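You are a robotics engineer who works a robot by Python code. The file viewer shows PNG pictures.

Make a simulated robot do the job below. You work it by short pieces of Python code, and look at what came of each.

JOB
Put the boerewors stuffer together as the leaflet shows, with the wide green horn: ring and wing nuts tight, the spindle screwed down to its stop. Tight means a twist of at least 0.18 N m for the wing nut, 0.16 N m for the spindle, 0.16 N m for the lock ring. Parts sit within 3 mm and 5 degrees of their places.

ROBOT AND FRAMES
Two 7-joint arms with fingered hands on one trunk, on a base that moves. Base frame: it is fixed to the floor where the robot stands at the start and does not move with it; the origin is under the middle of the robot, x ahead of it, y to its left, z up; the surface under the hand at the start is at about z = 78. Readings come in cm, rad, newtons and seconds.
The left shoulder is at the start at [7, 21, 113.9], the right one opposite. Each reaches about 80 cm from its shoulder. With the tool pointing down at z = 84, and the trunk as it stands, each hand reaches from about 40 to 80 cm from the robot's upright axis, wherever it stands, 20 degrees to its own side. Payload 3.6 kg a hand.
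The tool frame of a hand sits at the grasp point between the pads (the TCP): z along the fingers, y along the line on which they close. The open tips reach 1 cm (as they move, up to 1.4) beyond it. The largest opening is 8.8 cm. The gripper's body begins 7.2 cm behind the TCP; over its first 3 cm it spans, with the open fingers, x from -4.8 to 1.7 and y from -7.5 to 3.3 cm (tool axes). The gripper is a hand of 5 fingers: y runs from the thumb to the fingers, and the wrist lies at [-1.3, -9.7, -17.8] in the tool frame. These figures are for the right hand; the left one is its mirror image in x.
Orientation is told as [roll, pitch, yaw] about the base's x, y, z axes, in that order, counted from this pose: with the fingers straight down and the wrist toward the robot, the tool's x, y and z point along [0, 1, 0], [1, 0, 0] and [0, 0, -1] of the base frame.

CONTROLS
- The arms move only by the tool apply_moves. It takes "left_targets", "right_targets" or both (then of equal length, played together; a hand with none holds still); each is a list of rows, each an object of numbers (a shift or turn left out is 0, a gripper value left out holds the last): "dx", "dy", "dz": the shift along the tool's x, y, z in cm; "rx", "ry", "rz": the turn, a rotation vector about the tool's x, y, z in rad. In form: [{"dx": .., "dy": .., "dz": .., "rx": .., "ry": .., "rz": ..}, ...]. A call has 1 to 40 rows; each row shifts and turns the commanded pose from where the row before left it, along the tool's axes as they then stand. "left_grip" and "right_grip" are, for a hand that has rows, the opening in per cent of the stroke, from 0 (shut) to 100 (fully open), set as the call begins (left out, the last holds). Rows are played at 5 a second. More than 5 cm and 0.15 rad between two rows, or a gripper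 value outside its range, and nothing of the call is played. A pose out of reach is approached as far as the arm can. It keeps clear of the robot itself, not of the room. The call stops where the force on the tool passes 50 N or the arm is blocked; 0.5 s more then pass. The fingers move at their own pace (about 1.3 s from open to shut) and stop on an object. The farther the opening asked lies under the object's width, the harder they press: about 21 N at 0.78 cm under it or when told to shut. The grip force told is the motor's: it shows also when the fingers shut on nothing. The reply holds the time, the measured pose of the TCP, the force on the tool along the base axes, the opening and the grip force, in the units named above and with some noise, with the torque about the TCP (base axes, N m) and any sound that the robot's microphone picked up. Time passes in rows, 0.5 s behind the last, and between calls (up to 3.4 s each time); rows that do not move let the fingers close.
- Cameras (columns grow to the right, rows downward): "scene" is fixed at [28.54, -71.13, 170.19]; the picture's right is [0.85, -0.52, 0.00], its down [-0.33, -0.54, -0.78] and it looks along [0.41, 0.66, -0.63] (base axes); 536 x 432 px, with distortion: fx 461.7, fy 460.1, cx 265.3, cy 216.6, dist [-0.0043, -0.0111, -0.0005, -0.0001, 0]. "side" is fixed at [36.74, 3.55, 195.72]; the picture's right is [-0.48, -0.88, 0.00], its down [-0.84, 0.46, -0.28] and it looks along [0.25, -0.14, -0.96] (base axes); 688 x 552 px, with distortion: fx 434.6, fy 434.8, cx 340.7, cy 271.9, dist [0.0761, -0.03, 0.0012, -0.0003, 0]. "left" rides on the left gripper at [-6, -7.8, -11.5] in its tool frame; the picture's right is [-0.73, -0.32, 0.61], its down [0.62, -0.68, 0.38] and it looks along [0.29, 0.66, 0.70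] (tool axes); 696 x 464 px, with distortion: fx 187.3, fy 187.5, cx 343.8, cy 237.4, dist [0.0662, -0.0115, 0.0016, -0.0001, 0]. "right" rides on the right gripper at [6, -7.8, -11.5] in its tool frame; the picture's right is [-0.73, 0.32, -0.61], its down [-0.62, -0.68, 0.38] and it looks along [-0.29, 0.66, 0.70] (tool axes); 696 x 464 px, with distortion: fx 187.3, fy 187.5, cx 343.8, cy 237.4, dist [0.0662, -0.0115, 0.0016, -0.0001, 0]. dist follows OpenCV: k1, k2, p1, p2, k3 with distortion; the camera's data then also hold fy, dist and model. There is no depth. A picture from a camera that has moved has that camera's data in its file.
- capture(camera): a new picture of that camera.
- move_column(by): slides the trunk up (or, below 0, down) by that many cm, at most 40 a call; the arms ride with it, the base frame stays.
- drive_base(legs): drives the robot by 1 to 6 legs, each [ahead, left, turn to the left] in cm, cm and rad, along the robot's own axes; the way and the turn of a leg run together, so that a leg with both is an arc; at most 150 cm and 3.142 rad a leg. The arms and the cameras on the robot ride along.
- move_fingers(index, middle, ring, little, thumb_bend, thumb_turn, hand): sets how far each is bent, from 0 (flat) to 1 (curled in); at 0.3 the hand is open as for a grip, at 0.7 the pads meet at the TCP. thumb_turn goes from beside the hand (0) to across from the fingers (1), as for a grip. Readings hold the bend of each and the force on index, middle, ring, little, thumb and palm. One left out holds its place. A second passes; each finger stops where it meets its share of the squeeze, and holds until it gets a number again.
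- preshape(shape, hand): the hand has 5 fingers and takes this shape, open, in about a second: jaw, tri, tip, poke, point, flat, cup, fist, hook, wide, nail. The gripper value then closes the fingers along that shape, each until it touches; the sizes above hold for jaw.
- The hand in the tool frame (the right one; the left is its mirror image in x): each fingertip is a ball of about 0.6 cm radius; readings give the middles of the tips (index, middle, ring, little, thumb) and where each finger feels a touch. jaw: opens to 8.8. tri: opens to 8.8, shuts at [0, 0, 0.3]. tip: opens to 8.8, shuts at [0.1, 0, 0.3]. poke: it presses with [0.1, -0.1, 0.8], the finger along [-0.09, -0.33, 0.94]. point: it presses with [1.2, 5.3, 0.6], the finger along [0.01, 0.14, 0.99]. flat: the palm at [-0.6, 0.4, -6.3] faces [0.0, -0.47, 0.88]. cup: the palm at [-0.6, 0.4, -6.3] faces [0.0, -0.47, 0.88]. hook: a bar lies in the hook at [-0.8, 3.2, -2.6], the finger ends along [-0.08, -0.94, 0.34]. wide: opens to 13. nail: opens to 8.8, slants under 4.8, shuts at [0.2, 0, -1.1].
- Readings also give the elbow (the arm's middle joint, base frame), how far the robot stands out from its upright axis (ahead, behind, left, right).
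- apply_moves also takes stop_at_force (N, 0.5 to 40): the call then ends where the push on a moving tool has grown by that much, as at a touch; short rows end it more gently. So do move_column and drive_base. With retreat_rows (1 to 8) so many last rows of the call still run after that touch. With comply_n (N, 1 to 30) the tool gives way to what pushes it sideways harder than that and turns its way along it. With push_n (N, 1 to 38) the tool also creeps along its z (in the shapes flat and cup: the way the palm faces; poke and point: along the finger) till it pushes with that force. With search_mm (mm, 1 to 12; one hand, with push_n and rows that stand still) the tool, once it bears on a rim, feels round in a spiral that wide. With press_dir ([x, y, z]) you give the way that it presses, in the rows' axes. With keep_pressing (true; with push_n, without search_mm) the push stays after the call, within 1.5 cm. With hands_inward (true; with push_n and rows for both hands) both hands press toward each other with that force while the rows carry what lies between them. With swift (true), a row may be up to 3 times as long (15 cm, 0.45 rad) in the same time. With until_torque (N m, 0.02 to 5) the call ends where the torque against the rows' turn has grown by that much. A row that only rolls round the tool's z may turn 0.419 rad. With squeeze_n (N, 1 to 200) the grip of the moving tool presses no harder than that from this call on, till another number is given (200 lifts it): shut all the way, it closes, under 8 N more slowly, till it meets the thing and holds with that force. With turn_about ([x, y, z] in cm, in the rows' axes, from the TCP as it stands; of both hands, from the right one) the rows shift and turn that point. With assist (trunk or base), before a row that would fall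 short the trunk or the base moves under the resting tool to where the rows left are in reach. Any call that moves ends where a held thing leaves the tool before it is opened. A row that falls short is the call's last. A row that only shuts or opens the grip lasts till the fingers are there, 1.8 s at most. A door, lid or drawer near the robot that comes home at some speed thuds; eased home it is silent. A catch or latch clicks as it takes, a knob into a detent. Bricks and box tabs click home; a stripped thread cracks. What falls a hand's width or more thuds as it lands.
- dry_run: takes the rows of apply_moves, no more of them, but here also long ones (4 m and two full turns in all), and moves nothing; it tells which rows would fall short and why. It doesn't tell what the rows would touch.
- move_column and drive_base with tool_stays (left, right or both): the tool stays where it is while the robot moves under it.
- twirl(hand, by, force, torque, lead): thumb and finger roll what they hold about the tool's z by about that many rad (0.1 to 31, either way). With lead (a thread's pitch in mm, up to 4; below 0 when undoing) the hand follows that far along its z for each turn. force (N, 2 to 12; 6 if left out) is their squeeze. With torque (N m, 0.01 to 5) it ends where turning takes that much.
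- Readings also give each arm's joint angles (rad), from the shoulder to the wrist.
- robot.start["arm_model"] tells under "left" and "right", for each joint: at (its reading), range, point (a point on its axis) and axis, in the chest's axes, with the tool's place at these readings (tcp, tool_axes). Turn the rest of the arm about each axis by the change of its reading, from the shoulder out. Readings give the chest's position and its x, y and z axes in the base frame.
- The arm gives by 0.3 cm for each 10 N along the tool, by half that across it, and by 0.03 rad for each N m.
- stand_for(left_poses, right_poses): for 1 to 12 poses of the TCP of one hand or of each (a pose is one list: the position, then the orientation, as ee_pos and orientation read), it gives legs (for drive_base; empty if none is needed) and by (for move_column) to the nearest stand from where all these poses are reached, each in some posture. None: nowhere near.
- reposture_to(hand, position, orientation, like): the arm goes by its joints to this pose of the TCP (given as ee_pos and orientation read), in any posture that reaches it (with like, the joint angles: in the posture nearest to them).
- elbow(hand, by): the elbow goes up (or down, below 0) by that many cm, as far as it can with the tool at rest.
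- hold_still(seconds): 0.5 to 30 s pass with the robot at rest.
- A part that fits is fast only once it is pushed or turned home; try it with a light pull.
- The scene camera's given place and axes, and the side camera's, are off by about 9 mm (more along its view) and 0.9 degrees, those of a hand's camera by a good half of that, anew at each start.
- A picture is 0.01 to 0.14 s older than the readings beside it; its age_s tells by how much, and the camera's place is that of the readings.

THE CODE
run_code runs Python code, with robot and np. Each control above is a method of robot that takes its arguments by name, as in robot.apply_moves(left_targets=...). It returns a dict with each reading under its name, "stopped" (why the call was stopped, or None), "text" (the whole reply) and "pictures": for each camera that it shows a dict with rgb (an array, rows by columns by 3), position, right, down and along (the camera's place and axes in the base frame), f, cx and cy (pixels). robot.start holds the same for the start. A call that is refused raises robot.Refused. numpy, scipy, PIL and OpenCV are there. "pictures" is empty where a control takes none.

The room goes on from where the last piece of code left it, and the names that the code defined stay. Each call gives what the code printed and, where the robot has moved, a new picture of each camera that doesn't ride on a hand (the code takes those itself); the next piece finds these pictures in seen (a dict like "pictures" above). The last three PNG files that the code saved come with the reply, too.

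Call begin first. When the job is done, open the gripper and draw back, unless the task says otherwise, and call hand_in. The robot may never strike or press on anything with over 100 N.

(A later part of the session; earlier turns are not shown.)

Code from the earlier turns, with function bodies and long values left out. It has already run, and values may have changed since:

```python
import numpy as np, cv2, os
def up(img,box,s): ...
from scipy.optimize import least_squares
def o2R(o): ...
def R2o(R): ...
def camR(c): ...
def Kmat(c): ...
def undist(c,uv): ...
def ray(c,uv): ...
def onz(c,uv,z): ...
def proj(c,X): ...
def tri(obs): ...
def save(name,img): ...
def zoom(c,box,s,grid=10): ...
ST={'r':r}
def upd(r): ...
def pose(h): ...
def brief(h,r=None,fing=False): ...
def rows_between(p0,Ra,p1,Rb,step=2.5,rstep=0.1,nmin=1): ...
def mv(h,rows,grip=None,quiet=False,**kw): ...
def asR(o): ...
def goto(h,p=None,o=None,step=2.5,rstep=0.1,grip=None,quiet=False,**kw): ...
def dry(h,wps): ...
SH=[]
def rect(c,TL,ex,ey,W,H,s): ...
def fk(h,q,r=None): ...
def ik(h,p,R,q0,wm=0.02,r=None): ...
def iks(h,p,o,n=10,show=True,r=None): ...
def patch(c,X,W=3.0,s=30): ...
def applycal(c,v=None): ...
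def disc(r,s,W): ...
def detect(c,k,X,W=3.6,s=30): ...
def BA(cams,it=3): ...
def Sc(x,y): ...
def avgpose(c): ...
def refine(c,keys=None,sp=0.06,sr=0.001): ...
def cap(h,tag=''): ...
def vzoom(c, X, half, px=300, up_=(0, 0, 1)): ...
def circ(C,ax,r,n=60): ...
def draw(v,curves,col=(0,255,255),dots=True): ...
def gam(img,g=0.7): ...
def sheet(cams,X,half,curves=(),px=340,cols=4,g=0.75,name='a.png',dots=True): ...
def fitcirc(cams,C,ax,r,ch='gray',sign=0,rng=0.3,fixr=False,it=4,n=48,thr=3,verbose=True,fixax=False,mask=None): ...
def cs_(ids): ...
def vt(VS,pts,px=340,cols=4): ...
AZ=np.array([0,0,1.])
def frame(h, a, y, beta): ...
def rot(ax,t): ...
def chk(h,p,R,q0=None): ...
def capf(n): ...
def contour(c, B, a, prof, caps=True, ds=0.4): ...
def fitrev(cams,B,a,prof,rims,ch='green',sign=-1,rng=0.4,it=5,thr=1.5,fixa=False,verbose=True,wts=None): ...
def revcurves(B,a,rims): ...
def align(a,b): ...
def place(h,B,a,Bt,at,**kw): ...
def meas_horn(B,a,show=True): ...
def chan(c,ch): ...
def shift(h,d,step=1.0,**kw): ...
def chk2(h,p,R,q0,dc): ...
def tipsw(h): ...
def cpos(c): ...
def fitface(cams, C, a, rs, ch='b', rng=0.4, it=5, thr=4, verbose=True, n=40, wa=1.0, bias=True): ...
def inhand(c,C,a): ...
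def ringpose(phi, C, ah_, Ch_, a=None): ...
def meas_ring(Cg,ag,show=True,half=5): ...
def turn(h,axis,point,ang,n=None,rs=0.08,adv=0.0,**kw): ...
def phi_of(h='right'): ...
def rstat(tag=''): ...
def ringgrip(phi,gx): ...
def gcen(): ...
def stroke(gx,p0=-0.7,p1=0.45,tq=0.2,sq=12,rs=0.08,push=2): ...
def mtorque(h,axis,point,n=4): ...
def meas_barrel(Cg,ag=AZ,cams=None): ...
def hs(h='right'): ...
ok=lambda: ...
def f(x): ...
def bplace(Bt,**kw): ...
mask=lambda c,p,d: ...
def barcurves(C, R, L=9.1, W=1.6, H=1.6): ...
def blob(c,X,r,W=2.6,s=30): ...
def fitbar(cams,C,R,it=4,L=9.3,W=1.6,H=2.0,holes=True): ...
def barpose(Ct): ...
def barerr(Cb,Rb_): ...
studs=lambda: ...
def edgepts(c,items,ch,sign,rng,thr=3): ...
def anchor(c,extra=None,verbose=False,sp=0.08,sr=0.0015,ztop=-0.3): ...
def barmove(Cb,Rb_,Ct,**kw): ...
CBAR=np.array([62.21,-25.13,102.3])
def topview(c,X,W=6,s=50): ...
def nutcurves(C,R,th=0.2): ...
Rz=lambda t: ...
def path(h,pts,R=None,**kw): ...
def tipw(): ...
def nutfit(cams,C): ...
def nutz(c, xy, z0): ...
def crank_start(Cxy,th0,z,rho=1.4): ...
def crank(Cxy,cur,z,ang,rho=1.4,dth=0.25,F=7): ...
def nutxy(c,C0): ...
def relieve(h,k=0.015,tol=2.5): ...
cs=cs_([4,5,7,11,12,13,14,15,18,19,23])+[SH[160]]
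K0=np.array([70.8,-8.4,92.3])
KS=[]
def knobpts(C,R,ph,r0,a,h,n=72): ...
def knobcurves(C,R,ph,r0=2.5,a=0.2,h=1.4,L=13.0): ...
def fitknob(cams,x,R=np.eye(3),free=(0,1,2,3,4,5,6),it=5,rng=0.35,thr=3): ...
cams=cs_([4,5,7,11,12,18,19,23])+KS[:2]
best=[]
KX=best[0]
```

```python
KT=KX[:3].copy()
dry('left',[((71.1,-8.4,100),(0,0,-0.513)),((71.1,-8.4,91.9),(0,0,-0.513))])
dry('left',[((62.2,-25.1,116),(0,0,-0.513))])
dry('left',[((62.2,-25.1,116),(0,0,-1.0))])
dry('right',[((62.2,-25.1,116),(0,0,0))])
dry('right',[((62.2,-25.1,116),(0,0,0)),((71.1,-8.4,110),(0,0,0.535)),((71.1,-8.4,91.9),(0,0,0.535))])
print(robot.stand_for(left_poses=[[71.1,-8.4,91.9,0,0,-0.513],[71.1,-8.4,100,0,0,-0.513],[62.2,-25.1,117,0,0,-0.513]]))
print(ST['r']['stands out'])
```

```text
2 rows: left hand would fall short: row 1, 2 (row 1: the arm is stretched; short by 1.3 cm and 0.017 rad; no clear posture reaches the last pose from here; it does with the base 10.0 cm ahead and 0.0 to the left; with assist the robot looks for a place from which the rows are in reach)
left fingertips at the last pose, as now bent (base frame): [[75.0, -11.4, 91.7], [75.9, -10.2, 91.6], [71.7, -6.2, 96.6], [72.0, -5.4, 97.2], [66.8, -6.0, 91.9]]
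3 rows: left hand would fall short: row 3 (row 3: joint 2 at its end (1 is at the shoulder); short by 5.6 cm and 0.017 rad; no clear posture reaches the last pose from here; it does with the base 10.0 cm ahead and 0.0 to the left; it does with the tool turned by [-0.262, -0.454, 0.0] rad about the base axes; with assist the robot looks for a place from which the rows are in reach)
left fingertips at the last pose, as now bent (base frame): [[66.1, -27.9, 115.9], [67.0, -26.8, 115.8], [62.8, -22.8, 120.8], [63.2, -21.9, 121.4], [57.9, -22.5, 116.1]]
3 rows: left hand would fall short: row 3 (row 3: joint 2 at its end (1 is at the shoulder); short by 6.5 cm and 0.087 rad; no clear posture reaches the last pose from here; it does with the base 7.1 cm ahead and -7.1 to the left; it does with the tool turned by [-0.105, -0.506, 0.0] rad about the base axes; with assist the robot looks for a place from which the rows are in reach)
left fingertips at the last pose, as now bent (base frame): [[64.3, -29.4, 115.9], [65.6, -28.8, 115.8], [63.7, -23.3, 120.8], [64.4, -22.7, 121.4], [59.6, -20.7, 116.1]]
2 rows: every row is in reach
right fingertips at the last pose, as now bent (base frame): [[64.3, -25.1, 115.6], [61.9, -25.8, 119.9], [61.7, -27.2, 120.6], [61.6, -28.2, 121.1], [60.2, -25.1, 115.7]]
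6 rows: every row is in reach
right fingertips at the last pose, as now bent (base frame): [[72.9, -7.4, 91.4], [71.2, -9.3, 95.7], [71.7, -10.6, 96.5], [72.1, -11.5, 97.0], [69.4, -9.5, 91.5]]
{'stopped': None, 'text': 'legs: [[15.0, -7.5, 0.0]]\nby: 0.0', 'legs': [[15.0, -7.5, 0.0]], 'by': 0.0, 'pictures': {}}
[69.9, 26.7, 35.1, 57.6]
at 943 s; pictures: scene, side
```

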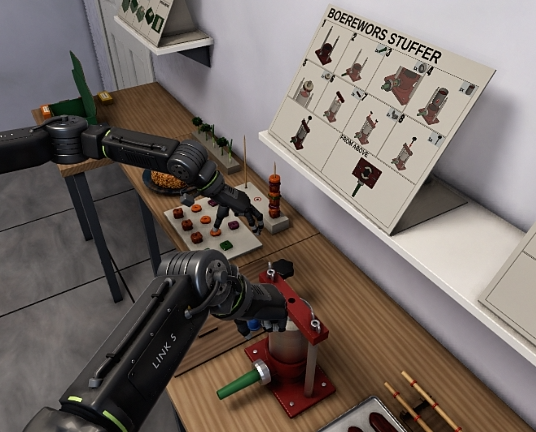

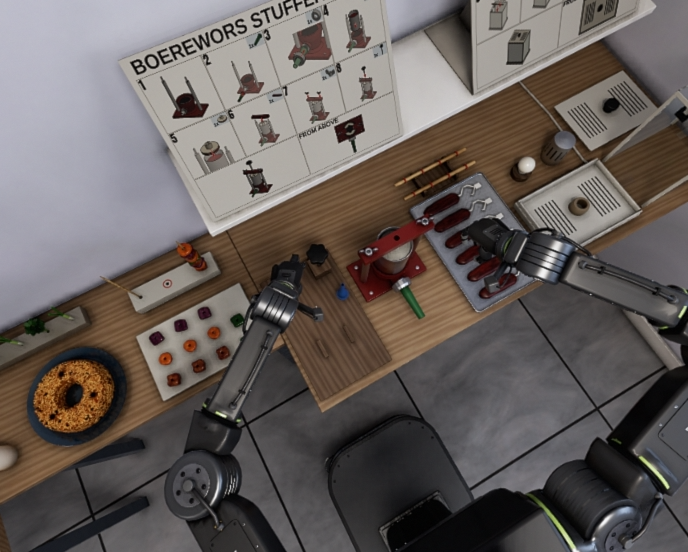

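```python
goto('left',(52,16,104),(-0.4,0,-0.4),step=3,quiet=True)
dry('right',[((56,-20,114),(0,0,-0.2)),((68,-8.4,110),(0,0,-0.513)),((71.1,-8.4,100),(0,0,-0.513)),((71.1,-8.4,91.9),(0,0,-0.513))])
q=chk('right',(68,-8.4,110),o2R((0,0,-0.513)))
q=chk('right',(71.1,-8.4,100),o2R((0,0,-0.513)),q)
q=chk('right',(71.1,-8.4,91.9),o2R((0,0,-0.513)),q)
q=None
for y in (0,0.5,1.0,1.4,0.5,0,-0.5,-1.0,-1.3): q=chk('right',(62.2,-25.1,114),o2R((0,0,y)),q)
```

```text
6 rows: every row is in reach
right fingertips at the last pose, as now bent (base frame): [[72.9, -9.5, 91.7], [70.5, -8.9, 96.0], [69.6, -10.0, 96.7], [69.0, -10.8, 97.2], [69.3, -7.5, 91.8]]
[ 68.   -8.4 110. ] [ 0.    0.   -0.51] q [ 1.89  0.14 -2.1   1.06  1.44 -1.21  1.48] err 0.00 marg 0.20 j6 elbow [ 37. -23. 133.] wrist [ 59.  -5. 128.]
[ 71.1  -8.4 100. ] [ 0.    0.   -0.51] q [ 1.55  0.06 -1.86  0.74  1.13 -1.17  1.38] err 0.00 marg 0.25 j6 elbow [ 38. -20. 123.] wrist [ 62.  -5. 118.]
[71.1 -8.4 91.9] [ 0.    0.   -0.51] q [ 1.3  -0.04 -1.57  0.49  0.8  -1.08  1.29] err 0.00 marg 0.33 j6 elbow [ 36. -17. 117.] wrist [ 62.  -5. 110.]
[ 62.2 -25.1 114. ] [0. 0. 0.] q [ 1.91  0.86 -1.84  1.57  1.34 -1.08  0.8 ] err 0.00 marg 0.34 j6 elbow [ 28. -43. 131.] wrist [ 53. -26. 132.]
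[ 62.2 -25.1 114. ] [0.  0.  0.5] q [ 1.77  0.9  -1.65  1.44  1.66 -1.02  0.05] err 0.00 marg 0.40 j6 elbow [ 28. -43. 129.] wrist [ 54. -31. 132.]
[ 62.2 -25.1 114. ] [0. 0. 1.] q [ 1.75  0.81 -1.65  1.17  2.07 -1.16 -0.71] err 0.00 marg 0.26 j6 elbow [ 30. -41. 129.] wrist [ 58. -34. 132.]
[ 62.2 -25.1 114. ] [0.  0.  1.4] q [ 1.78  0.65 -1.77  0.84  2.35 -1.41 -1.25] err 0.00 marg 0.01 j6 elbow [ 33. -37. 130.] wrist [ 62. -35. 132.]
[ 62.2 -25.1 114. ] [0.  0.  0.5] q [ 1.77  0.9  -1.65  1.44  1.66 -1.02  0.05] err 0.00 marg 0.40 j6 elbow [ 28. -43. 129.] wrist [ 54. -31. 132.]
[ 62.2 -25.1 114. ] [0. 0. 0.] q [ 1.91  0.86 -1.84  1.57  1.34 -1.08  0.8 ] err 0.00 marg 0.34 j6 elbow [ 28. -43. 131.] wrist [ 53. -26. 132.]
[ 62.2 -25.1 114. ] [ 0.   0.  -0.5] q [ 2.1   0.68 -2.15  1.56  1.34 -1.2   1.4 ] err 0.00 marg 0.21 j6 elbow [ 30. -38. 136.] wrist [ 53. -22. 132.]
[ 62.2 -25.1 114. ] [ 0.  0. -1.] q [ 2.2   0.41 -2.41  1.39  1.61 -1.31  1.81] err 0.00 marg 0.10 j6 elbow [ 32. -32. 140.] wrist [ 56. -18. 132.]
[ 62.2 -25.1 114. ] [ 0.   0.  -1.3] q [ 2.19  0.26 -2.53  1.23  1.82 -1.4   1.96] err 0.00 marg 0.01 j6 elbow [ 33. -28. 140.] wrist [ 58. -16. 132.]
at 945 s; pictures: scene, side
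```

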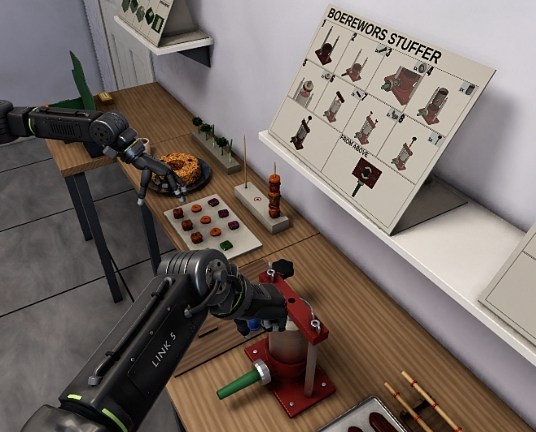

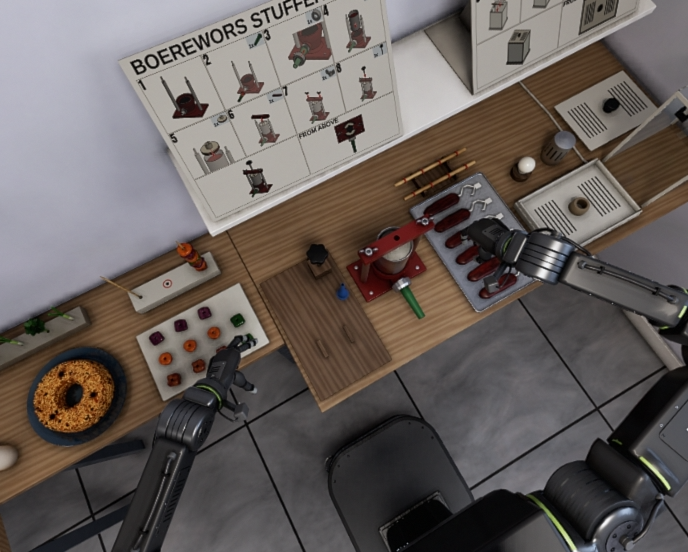

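```python
upd(robot.preshape(shape='tri',hand='right'))
Rs=o2R([0,0,-0.513])
goto('right',(56,-20,114),(0,0,-0.2),step=3,grip=76,quiet=True)
goto('right',(62,-7,111),Rs,step=2.5,quiet=True)
goto('right',(67,-7,102),Rs,step=2.0,quiet=True)
goto('right',(71.1,-8.4,97),Rs,step=1.5)
c=cap('right');brief('right',fing=True)
x=fitknob([c],KX,free=(0,1,3));print(inhand(c,x[:3],AZ))
sheet([c],KT,6,knobcurves(x[:3],np.eye(3),*x[3:]),px=600,cols=1)
```

```text
t955.0 right p[71.25, -8.41, 96.89] o[0.007, 0.001, -0.511] F[0.3, 0.4, -0.1] T[-0.01, -0.02, -0.02] w6.6 g0.1 ff[0.0, 0.0, 0.0, 0.0, 0.0, 0.0] stop=None | right joints allow a turn about the tool's z of: [0.175, -1.396]
t955.5 right p[71.25, -8.42, 96.91] o[0.007, 0.001, -0.511] F[0.35, 0.01, -0.06] T[-0.05, 0.03, -0.03] w6.6 g0.1 ff[0.1, 0.0, 0.0, 0.0, 0.1, 0.0] stop=None
   tips[[0.68, 3.92, 0.27], [-0.87, 3.98, 0.31], [-2.05, -0.58, -4.68], [-3.13, -0.72, -5.19], [0.02, -3.96, 0.17]] bend[0.4, 0.39, 0.95, 0.96, 0.4, 0.99] q[1.569, 0.038, -2.059, 0.745, 1.258, -1.058, 1.449] elbow[37.51, -19.53, 123.16]
knob [71.14  -8.46  92.383 -0.009  2.479  0.191  1.495] n [57] med 0.41
(array([-0.13 , -0.088,  4.568]), array([ 0.007, -0.   , -1.   ]))
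at 956 s; pictures: scene, side, a.png
```

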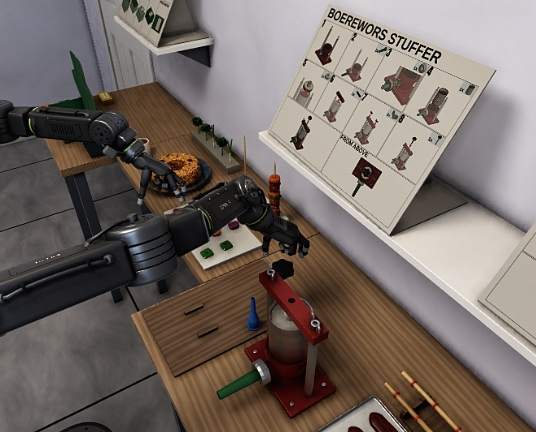

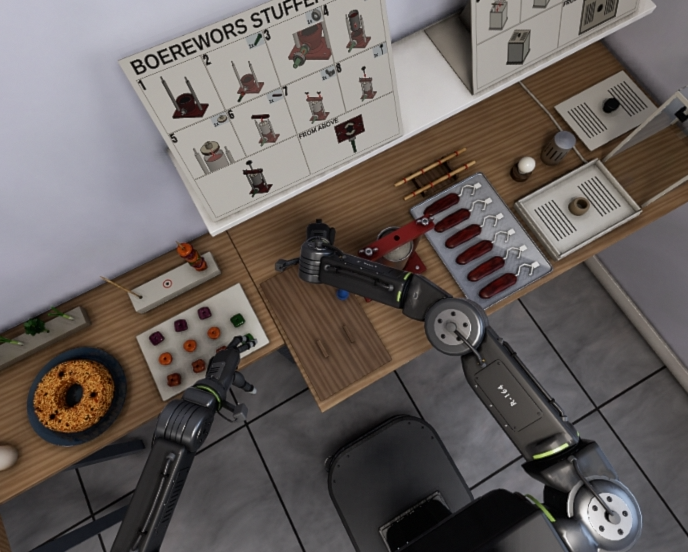

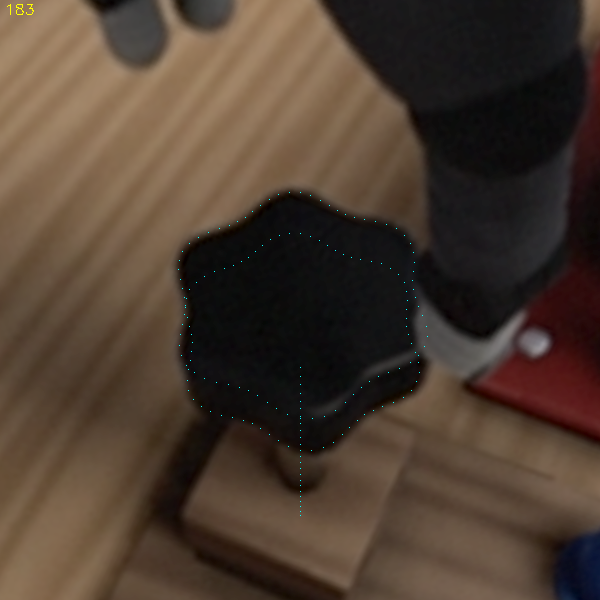

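```python
tgt=np.array([71.14,-8.46,91.87])-Rs@np.array([-0.03,-0.02,0])
r=goto('right',tgt,Rs,step=0.7,stop_at_force=3);hs()
c=cap('right');x=fitknob([c],KX,free=(0,1,3));print(inhand(c,x[:3],AZ))
r=mv('right',[dict(dz=0)]*6,grip=0,squeeze_n=4);hs()
r=mv('right',[dict(dz=0)]*4,grip=0,squeeze_n=10);hs()
brief('right',fing=True)
c1=cap('right');x=fitknob([c1],KX,free=(0,1,3));print(inhand(c1,x[:3],AZ))
sheet([c,c1],KT,6,knobcurves(x[:3],np.eye(3),*x[3:]),px=500,cols=2)
```

```text
t958.0 right p[71.18, -8.51, 91.83] o[-0.007, 0.005, -0.512] F[-0.3, 0.2, -0.5] T[-0.02, -0.02, 0.0] w6.6 g0.0 ff[0.1, 0.0, 0.1, 0.1, 0.0, 0.1] stop=None | right joints allow a turn about the tool's z of: [0.0, -0.873]
   touch None
knob [71.159 -8.495 92.383  0.011  2.479  0.191  1.495] n [44] med 0.42
(array([-0.021, -0.016, -0.534]), array([-0.007, -0.001, -1.   ]))
t960.4 right p[71.17, -8.49, 91.87] o[-0.007, 0.003, -0.512] F[0.06, 0.09, 0.24] T[0.01, -0.03, 0.02] w4.64 g3.9 ff[2.2, 1.6, 0.0, 0.0, 3.6, 0.0] stop=None | right joints allow a turn about the tool's z of: [0.0, -0.873]
   touch [[0.58, 2.39, 0.4], [-0.57, 2.39, 0.35], None, None, [-0.06, -2.64, 0.31]]
t961.5 right p[71.17, -8.49, 91.85] o[-0.007, 0.005, -0.512] F[-0.02, -0.05, 0.55] T[-0.01, 0.03, 0.0] w4.41 g10.2 ff[4.9, 4.5, 0.0, 0.0, 9.3, 0.0] stop=None | right joints allow a turn about the tool's z of: [0.0, -0.873]
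   touch [[0.62, 2.4, 0.37], [-0.7, 2.3, 0.3], None, None, [0.03, -2.56, 0.28]]
t961.5 right p[71.17, -8.49, 91.85] o[-0.007, 0.005, -0.512] F[-0.02, -0.05, 0.55] T[-0.01, 0.03, 0.0] w4.41 g10.2 ff[4.9, 4.5, 0.0, 0.0, 9.3, 0.0] stop=None | right joints allow a turn about the tool's z of: [0.0, -0.873]
   tips[[0.74, 2.77, 0.24], [-0.85, 2.63, 0.26], [-2.05, -0.34, -5.39], [-3.06, -0.43, -5.9], [-0.03, -2.99, 0.29]] bend[0.51, 0.51, 1.0, 1.0, 0.49, 1.0] q[1.442, -0.031, -2.056, 0.576, 1.223, -0.995, 1.412] elbow[37.0, -17.45, 119.47]
knob [71.075 -8.441 92.383  0.018  2.479  0.191  1.495] n [39] med 0.60
(array([-0.014, -0.121, -0.516]), array([-0.007, -0.003, -1.   ]))
at 962 s; pictures: scene, side, a.png
```

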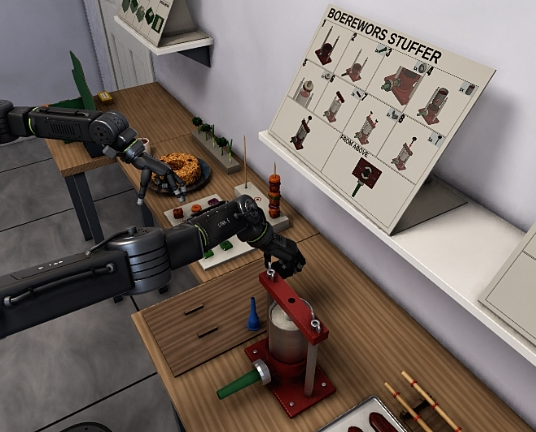

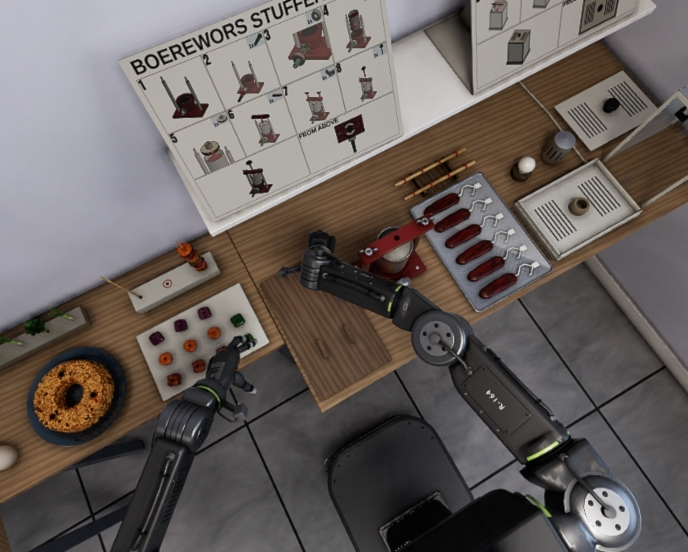

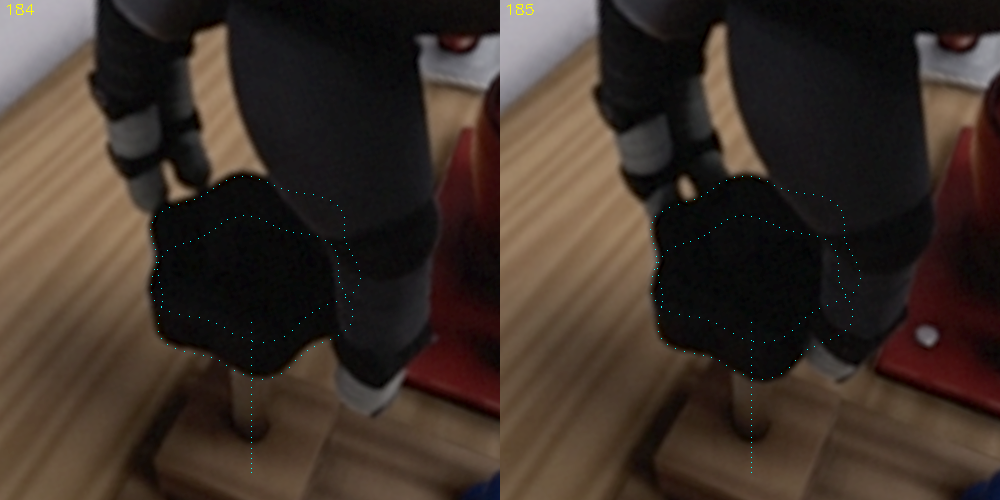

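```python
r=shift('right',[0,0,2.0],step=0.3,stop_at_force=6);hs()
print(mtorque('right',-AZ,KT,2))
c=cap('right')
if not r['stopped']:
    r=shift('right',[0,0,4.5],step=0.4,stop_at_force=5);hs()
    print(mtorque('right',-AZ,KT,2))
c1=cap('right')
sheet([c,c1],KT-[0,0,6],7,[circ([KT[0],KT[1],82.7],AZ,0.6,20)],px=500,cols=2)
```

```text
t963.9 right p[71.15, -8.23, 93.8] o[-0.007, 0.005, -0.512] F[-0.3, 0.3, -2.0] T[-0.02, 0.0, 0.0] w4.4 g10.4 ff[4.9, 4.4, 0.0, 0.0, 9.4, 0.0] stop=None | right joints allow a turn about the tool's z of: [0.175, -1.222]
   touch [[0.64, 2.44, 0.35], [-0.74, 2.29, 0.31], None, None, [-0.04, -2.61, 0.31]]
(np.float64(0.005153975308072939), array([-0.085,  0.04 , -1.3  ]), array([0.015, 0.005, 0.005]))
t968.2 right p[71.07, -8.46, 98.2] o[-0.007, 0.003, -0.512] F[-1.3, -0.3, -1.0] T[0.04, -0.01, -0.03] w4.4 g10.3 ff[4.9, 4.4, 0.1, 0.0, 9.3, 0.0] stop=None | right joints allow a turn about the tool's z of: [0.175, -1.396]
   touch [[0.59, 2.41, 0.37], [-0.7, 2.27, 0.3], None, None, [-0.04, -2.58, 0.25]]
(np.float64(-0.019995494874284123), array([ 0.22,  0.19, -1.06]), array([ 0.   ,  0.005, -0.02 ]))
at 970 s; pictures: scene, side, a.png
```

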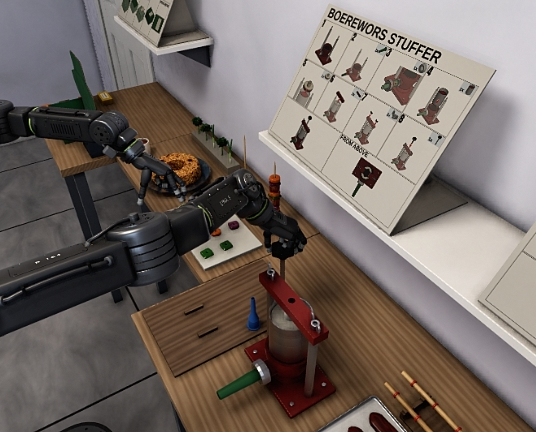

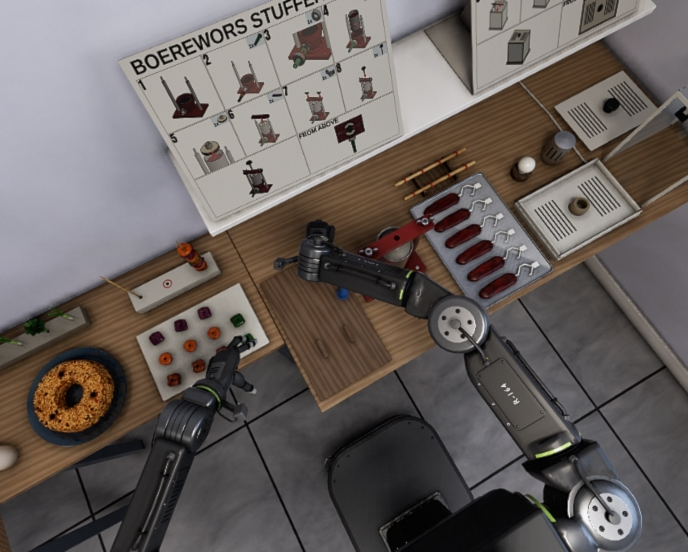

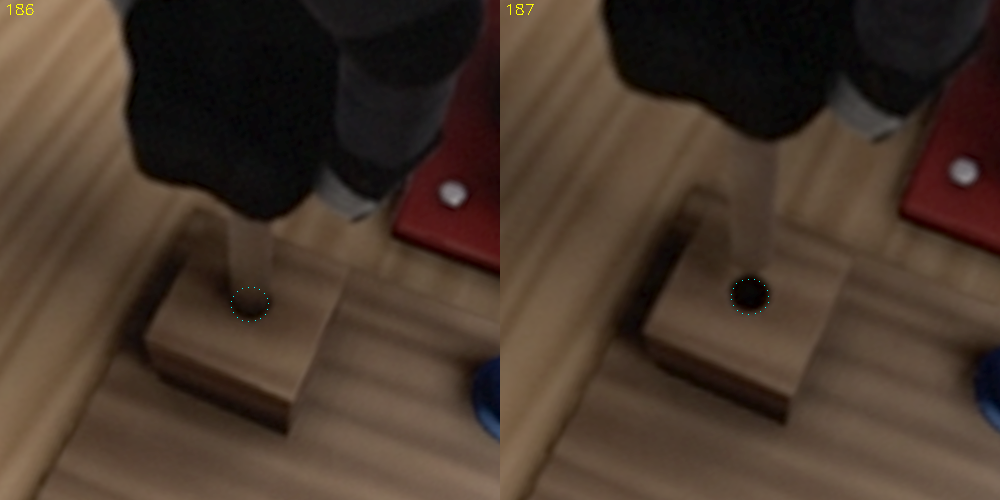

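```python
goto('right',(70.5,-8.4,103),Rs,step=1.5,quiet=True)
goto('right',(64,-6,108),Rs,step=2.0,quiet=True)
upd(robot.move_column(by=6));brief('right');hs()
goto('right',(58,-7,121),Rs,step=2.0,quiet=True)
goto('right',(56,-23,121),(0,0,0.2),step=2.0,quiet=True)
R8=o2R([0,0,0.9])
goto('right',(62.2,-25.1,118.5),R8,step=1.5);hs()
dry('left',[((54,-4,108),(-0.7,-0.2,-0.6)),((56,-10,106),(-0.7,-0.3,-0.6))])
brief('right',fing=True)
```

```text
t974.0 right p[63.99, -5.98, 113.79] o[0.002, -0.003, -0.514] F[0.0, 0.0, -2.5] T[0.02, -0.01, 0.0] w4.29 g10.1 ff[5.3, 4.2, 0.0, 0.0, 9.6, 0.1] stop=None
   touch [[0.54, 2.4, 0.43], [-0.67, 2.3, 0.37], None, None, [0.1, -2.6, 0.1]]
t980.4 right p[62.17, -25.28, 118.35] o[0.002, 0.005, 0.901] F[0.7, -0.1, -1.0] T[-0.03, 0.0, 0.02] w4.31 g10.0 ff[5.1, 4.4, 0.0, 0.1, 9.1, 0.0] stop=None | right joints allow a turn about the tool's z of: [2.269, -0.524]
   touch [[0.64, 2.48, 0.42], [-0.59, 2.27, 0.36], None, None, [0.07, -2.59, 0.36]]
3 rows: every row is in reach
left fingertips at the last pose, as now bent (base frame): [[59.3, -13.2, 107.6], [60.3, -12.7, 106.7], [57.5, -5.6, 107.9], [58.1, -4.7, 107.7], [52.0, -7.5, 104.4]]
t980.4 right p[62.17, -25.28, 118.35] o[0.002, 0.005, 0.901] F[0.7, -0.1, -1.0] T[-0.03, 0.0, 0.02] w4.31 g10.0 ff[5.1, 4.4, 0.0, 0.1, 9.1, 0.0] stop=None | right joints allow a turn about the tool's z of: [2.269, -0.524]
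   tips[[0.8, 2.72, 0.33], [-0.63, 2.72, 0.3], [-2.06, -0.4, -5.57], [-3.06, -0.43, -5.9], [0.16, -3.06, 0.2]] bend[0.51, 0.51, 1.0, 1.0, 0.52, 0.99] q[1.85, 0.85, -1.845, 1.272, 2.114, -1.014, -0.607] elbow[28.81, -42.32, 136.1]
at 980 s; pictures: scene, side
```

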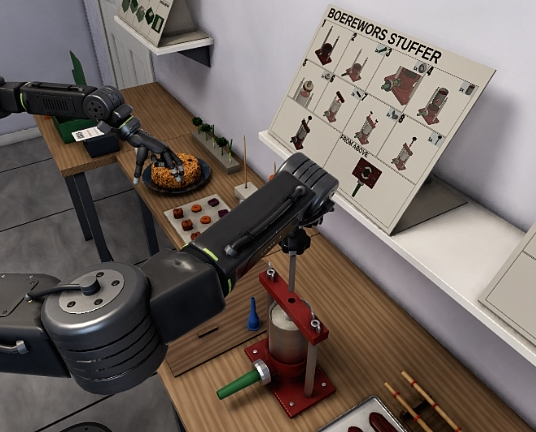

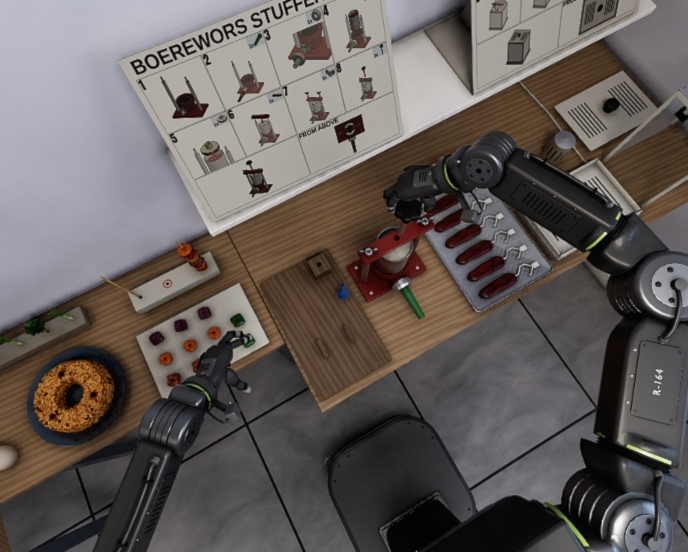

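```python
VL=[((56,-8,108),(-0.7,-0.3,-0.6)),((52,-16,106),(-0.3,-0.6,-0.4))]
goto('left',(52,4,109),(-0.6,-0.2,-0.6),step=3,grip=30,quiet=True)
SP=[]
for p,o in VL:
    goto('left',p,o,step=2.5);c=cap('left');anchor(c,verbose=True);SP.append(c)
c=cap('right');anchor(c,verbose=True);SP.append(c)
SP.append(capf('scene'))
p,R=cpos(c);Kh=np.array([-0.014,-0.12,-0.52]);K=p+R@Kh;print(K,pose('right')[0])
cur=[np.linspace(K,K+13.4*R[:,2],40),circ(K+13.4*R[:,2],AZ,0.5,20),circ(CBAR,AZ,0.6,24)]
sheet(SP,CBAR+[0,0,7],10,cur,px=600,cols=2)
```

```text
t983.8 left p[55.88, -8.11, 107.99] o[-0.702, -0.299, -0.603] F[-0.6, 0.5, 0.3] T[0.02, 0.01, -0.02] w2.71 g0.1 ff[0.0, 0.0, 0.0, 0.0, 0.0, 0.0] stop=None | left joints allow a turn about the tool's z of: [0.0, 0.0]
188 3 64 [-0.047  0.157  0.005  0.    -0.001 -0.   ] med 0.57
t986.3 left p[52.09, -16.01, 105.92] o[-0.291, -0.597, -0.4] F[-1.5, 0.2, 0.6] T[0.0, -0.01, -0.01] w2.71 g0.0 ff[0.0, 0.0, 0.0, 0.0, 0.1, 0.1] stop=None | left joints allow a turn about the tool's z of: [3.142, -0.698]
189 2 86 [ 0.033  0.115  0.027  0.    -0.001  0.001] med 0.80
190 3 74 [-0.052  0.082  0.073 -0.    -0.    -0.   ] med 0.35
[ 62.136 -25.446 118.724] [ 62.2  -25.27 118.36]
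at 987 s; pictures: scene, side, a.png
```

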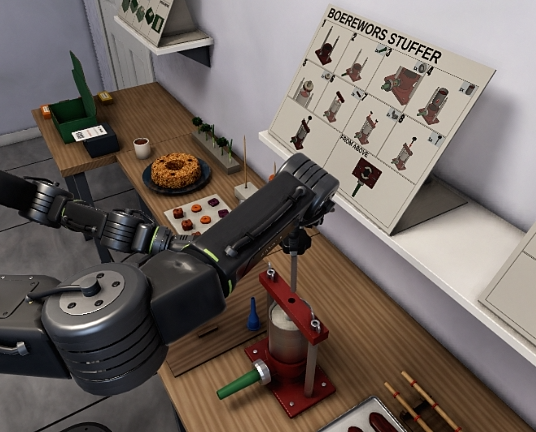

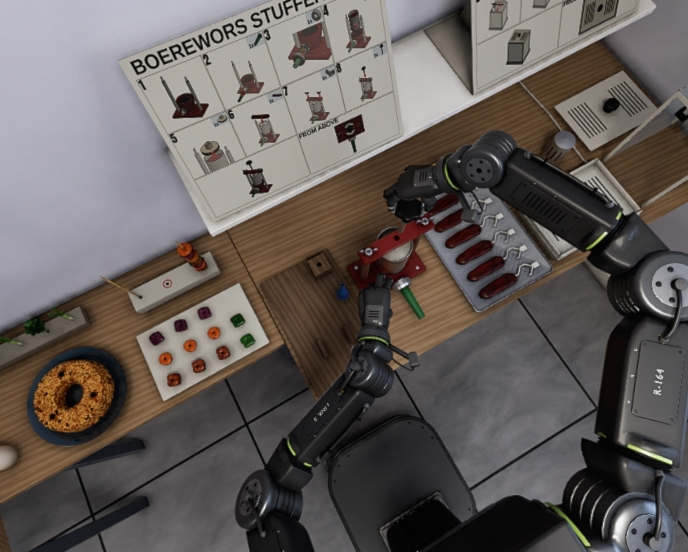

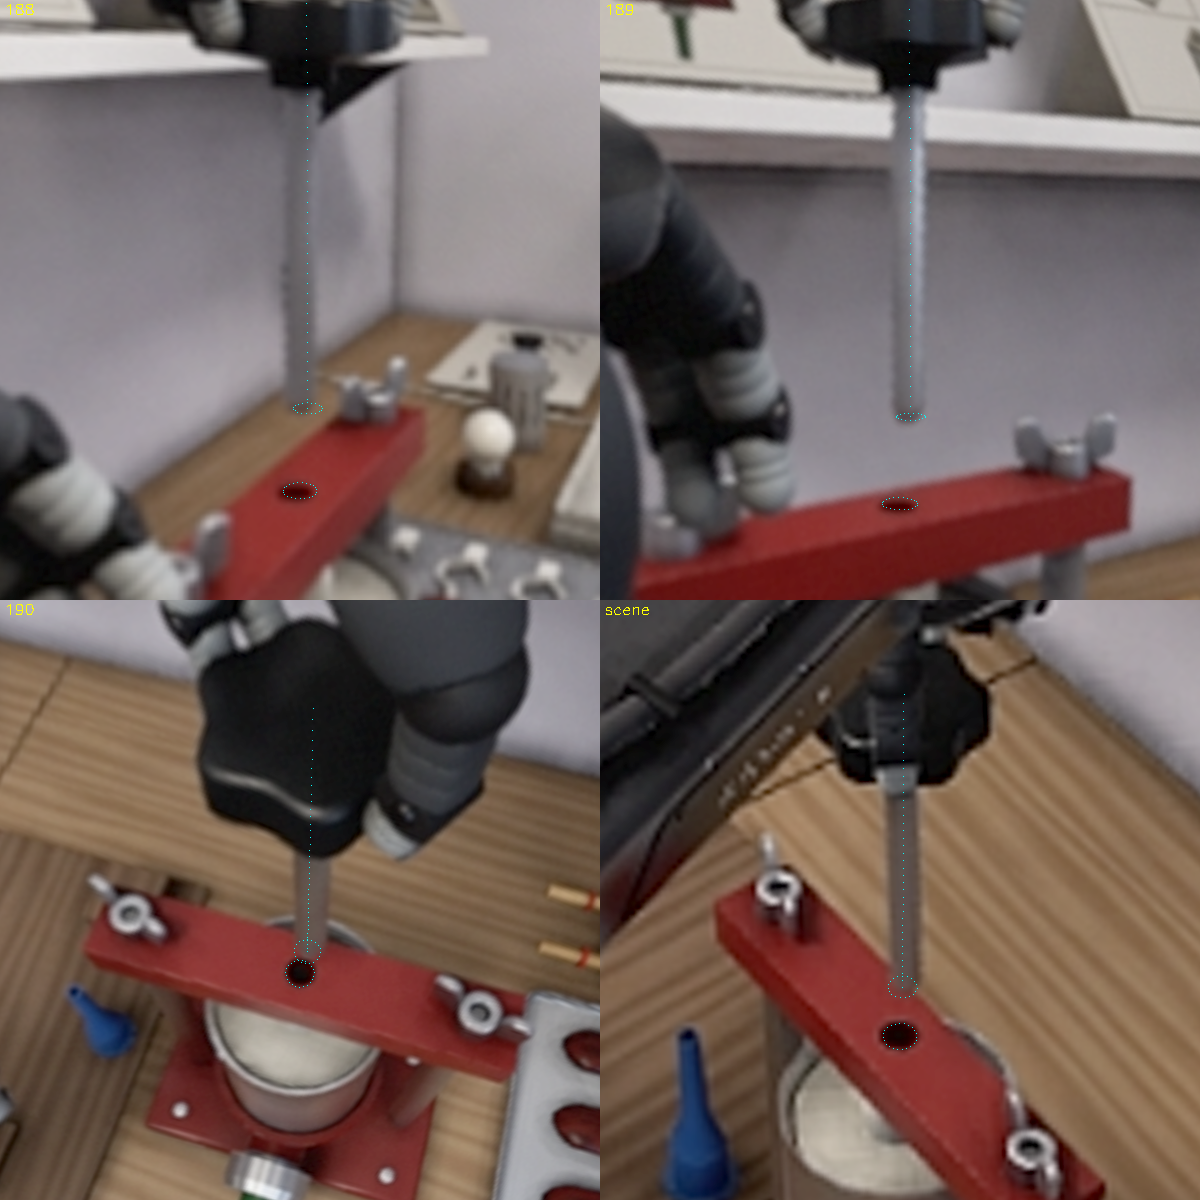

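```python
B0=K+13.4*R[:,2]+[0.15,0,0]
for ch in ('gray','b'):
    B,a=fitrev(SP[:2],B0,AZ,[(0,0.5),(9.5,0.5)],[],ch=ch,sign=0,rng=0.25,thr=1.5)
H,rh=fitcirc(SP[:3],CBAR,AZ,0.58,'red',1,0.2) if False else fitcirc(SP[:3],CBAR,AZ,0.58,'gray',1,0.2)
cur=[np.array([B+a*s+r_*d for s,r_,d,t in contour(c,B,a,[(0,0.5),(10.5,0.5)])]) for c in SP[:1]]
ims=[]
for c in SP[:3]:
    cu=[np.array([B+a*s+r_*d for s,r_,d,t in contour(c,B,a,[(0,0.5),(10.5,0.5)],ds=0.25)]),circ(B,a,0.5,20),circ(H,AZ,rh,24)]
    v=vzoom(c,CBAR+[0,0,3.5],5.5,520);v['rgb']=gam(v['rgb'],0.75);ims.append(draw(v,cu,dots=True))
save('a.png',np.hstack(ims))
```

```text
B [ 62.434 -25.523 105.327] a [ 0.012 -0.011  1.   ] n [46, 44] med 0.20 bias [-0.125  0.033]
B [ 62.366 -25.483 105.324] a [ 0.02  -0.017  1.   ] n [46, 44] med 0.26 bias [0.   0.03]
C [ 62.348 -25.114 102.166] r 0.621 n 100 med 0.16
at 987 s; pictures: a.png
```

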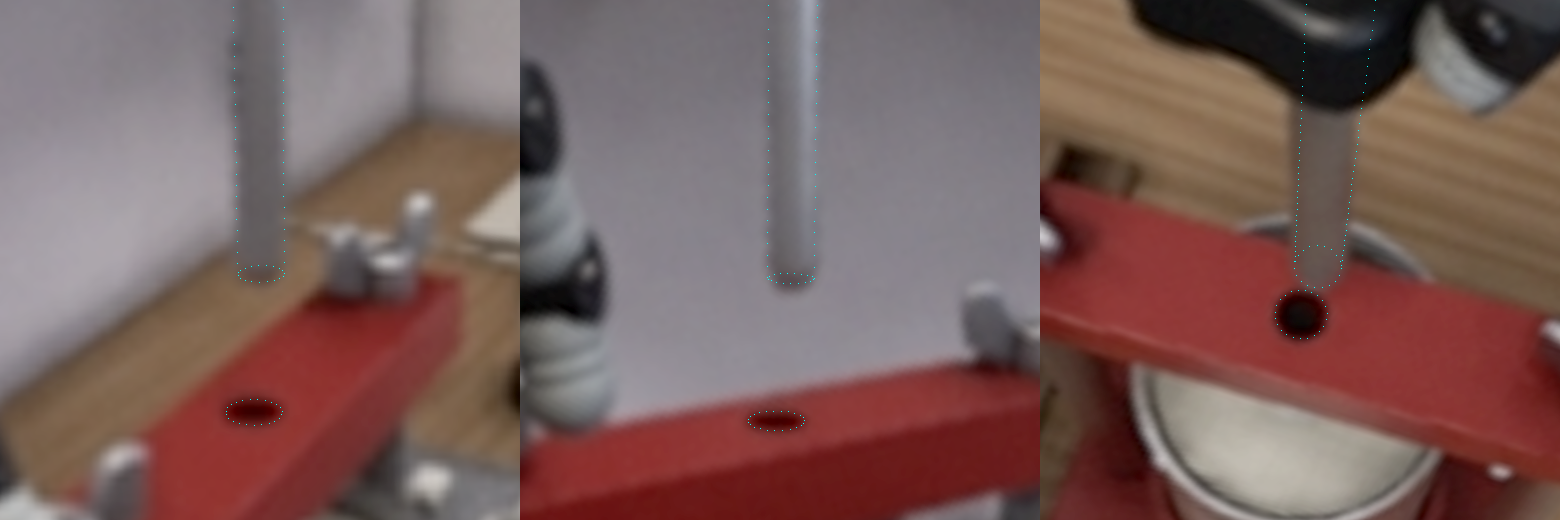

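```python
p0,R0=pose('right')
goto('right',p0+[-0.05,0.36,-2.4],R8,step=0.5,stop_at_force=3)
def rodcheck(z):
    cs=[cap('left'),cap('right')]
    for c in cs: anchor(c)
    cs.append(capf('scene'))
    p,R=cpos(cs[1]);T=p+R@(Kh+[0,0,13.42]);print('tip by hand',T,pose('right')[0])
    B,a=fitrev(cs,[62.3,-25.11,z],AZ,[(0,0.5),(6,0.5)],[],ch='b',sign=0,rng=0.25,thr=1.0,fixa=True)
    ims=[]
    for c in cs:
        Hh=np.array([62.3,-25.11,102.25])
        cu=[np.array([Hh+AZ*s+r_*d for s,r_,d,t in contour(c,Hh,AZ,[(0,0.5),(10.5,0.5)],ds=0.25)]),circ(Hh,AZ,0.6,24)]
        v=vzoom(c,Hh+[0,0,1.5],3.5,500);v['rgb']=gam(v['rgb'],0.75);ims.append(draw(v,cu,dots=True))
    save('a.png',np.hstack(ims));return cs
cs=rodcheck(102.85)
```

```text
t990.7 right p[62.37, -25.05, 116.01] o[-0.006, -0.012, -0.001] F[-0.2, 0.8, -0.9] T[-0.02, 0.01, 0.0] w4.32 g10.0 ff[5.3, 4.8, 0.0, 0.1, 9.6, 0.0] stop=None | right joints allow a turn about the tool's z of: [1.396, -1.396]
tip by hand [ 63.58  -25.549 103.305] [ 62.37 -25.05 115.99]
B [ 62.201 -25.419 102.903] a [-0.  0.  1.] n [23, 28, 28] med 0.49 bias [ 0.009 -0.156  0.224]
at 992 s; pictures: scene, side, a.png
```

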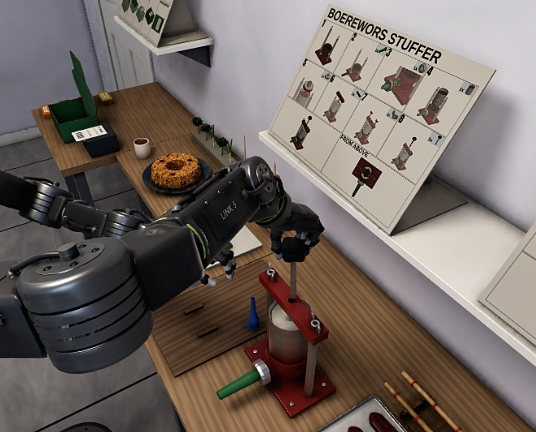

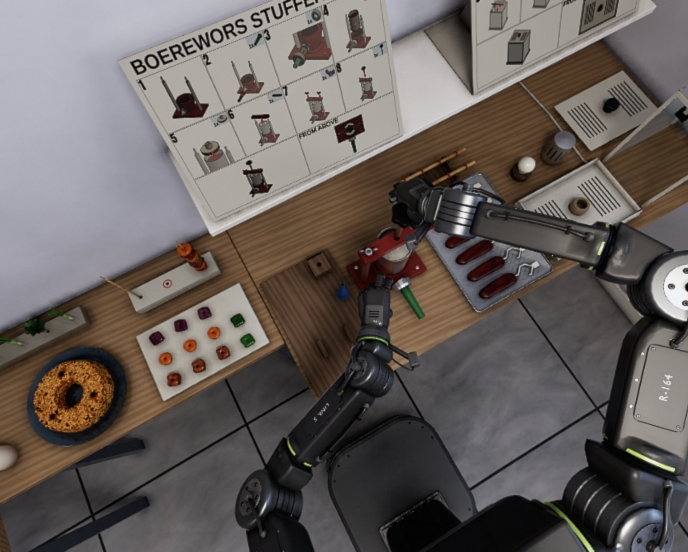

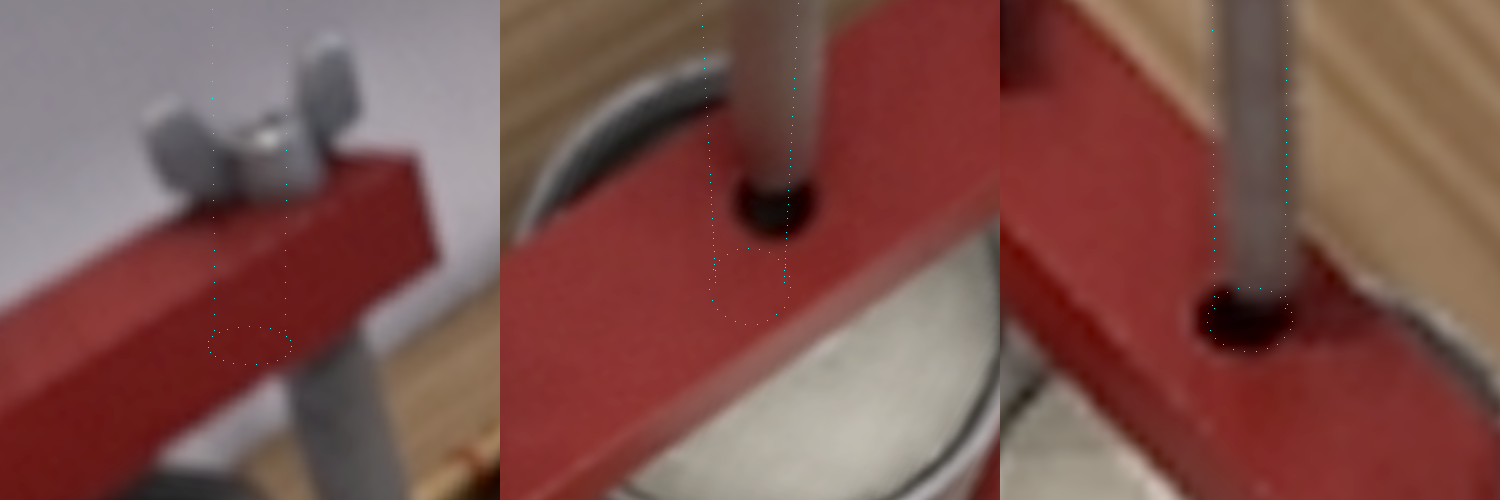

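```python
print(R0)
R0=np.array([[0,1,0],[1,0,0],[0,0,-1.]])
print(o2R([0,0,0.9])-R8)
cs=rodcheck(102.85);brief('right');hs()
```

```text
[[-0.784  0.621 -0.005]
 [ 0.621  0.784 -0.001]
 [ 0.003 -0.004 -1.   ]]
[[0. 0. 0.]
 [0. 0. 0.]
 [0. 0. 0.]]
tip by hand [ 62.404 -25.06  103.037] [ 62.37 -25.04 116.  ]
B [ 62.359 -25.153 102.852] a [-0.  0.  1.] n [28, 28, 28] med 0.27 bias [0.18  0.902 0.279]
t992.8 right p[62.37, -25.04, 116.0] o[-0.006, -0.012, -0.001] F[-0.06, 0.17, -1.19] T[-0.01, -0.01, 0.0] w4.32 g10.5 ff[5.4, 4.8, 0.0, 0.0, 9.6, 0.0] stop=None
   touch [[0.58, 2.38, 0.44], [-0.62, 2.3, 0.26], None, None, [0.04, -2.67, 0.34]]
at 993 s; pictures: scene, side, a.png
```

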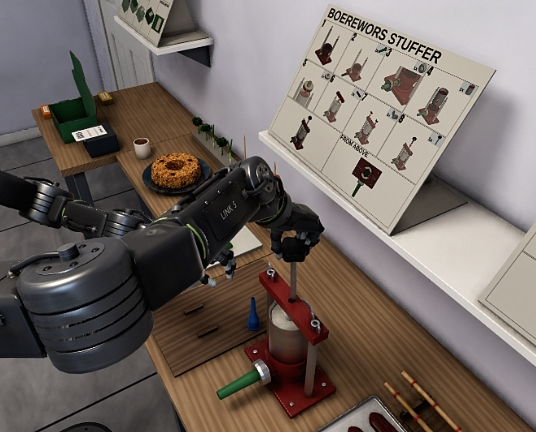

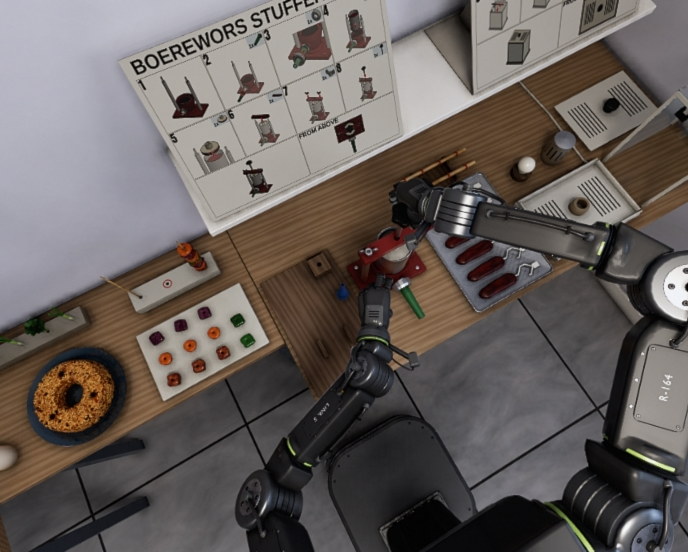

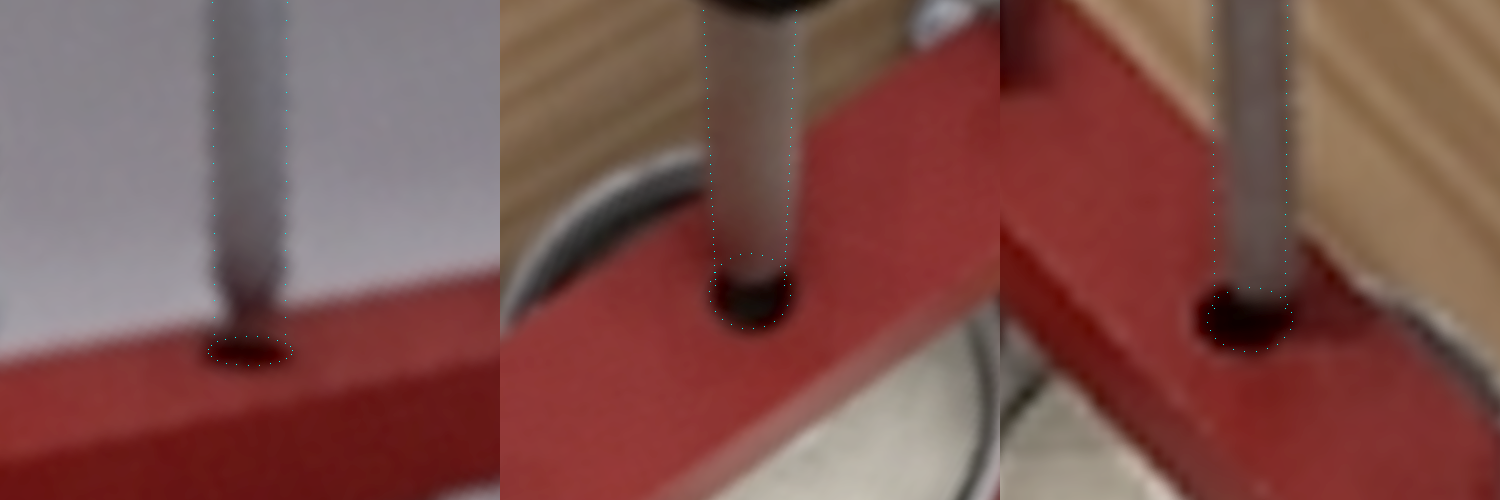

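```python
R8=o2R([0,0,1.2])
goto('right',np.array([62.3,-25.1,116.55])-R8@Kh,R8,step=0.5,rstep=0.1)
cs=rodcheck(102.85);hs()
```

```text
t995.7 right p[62.31, -24.74, 115.92] o[0.004, -0.003, 1.192] F[0.4, -0.8, -0.8] T[0.0, 0.01, -0.01] w4.32 g9.8 ff[5.1, 4.8, 0.0, 0.0, 9.5, 0.1] stop=None | right joints allow a turn about the tool's z of: [2.618, -0.175]
tip by hand [ 62.237 -25.005 103.066] [ 62.25 -24.85 115.95]
B [ 62.442 -24.949 102.582] a [-0. -0.  1.] n [27, 28, 28] med 0.21 bias [0.293 0.095 0.381]
   touch [[0.65, 2.34, 0.44], [-0.66, 2.31, 0.32], None, None, [-0.06, -2.55, 0.32]]
at 997 s; pictures: scene, side, a.png
```

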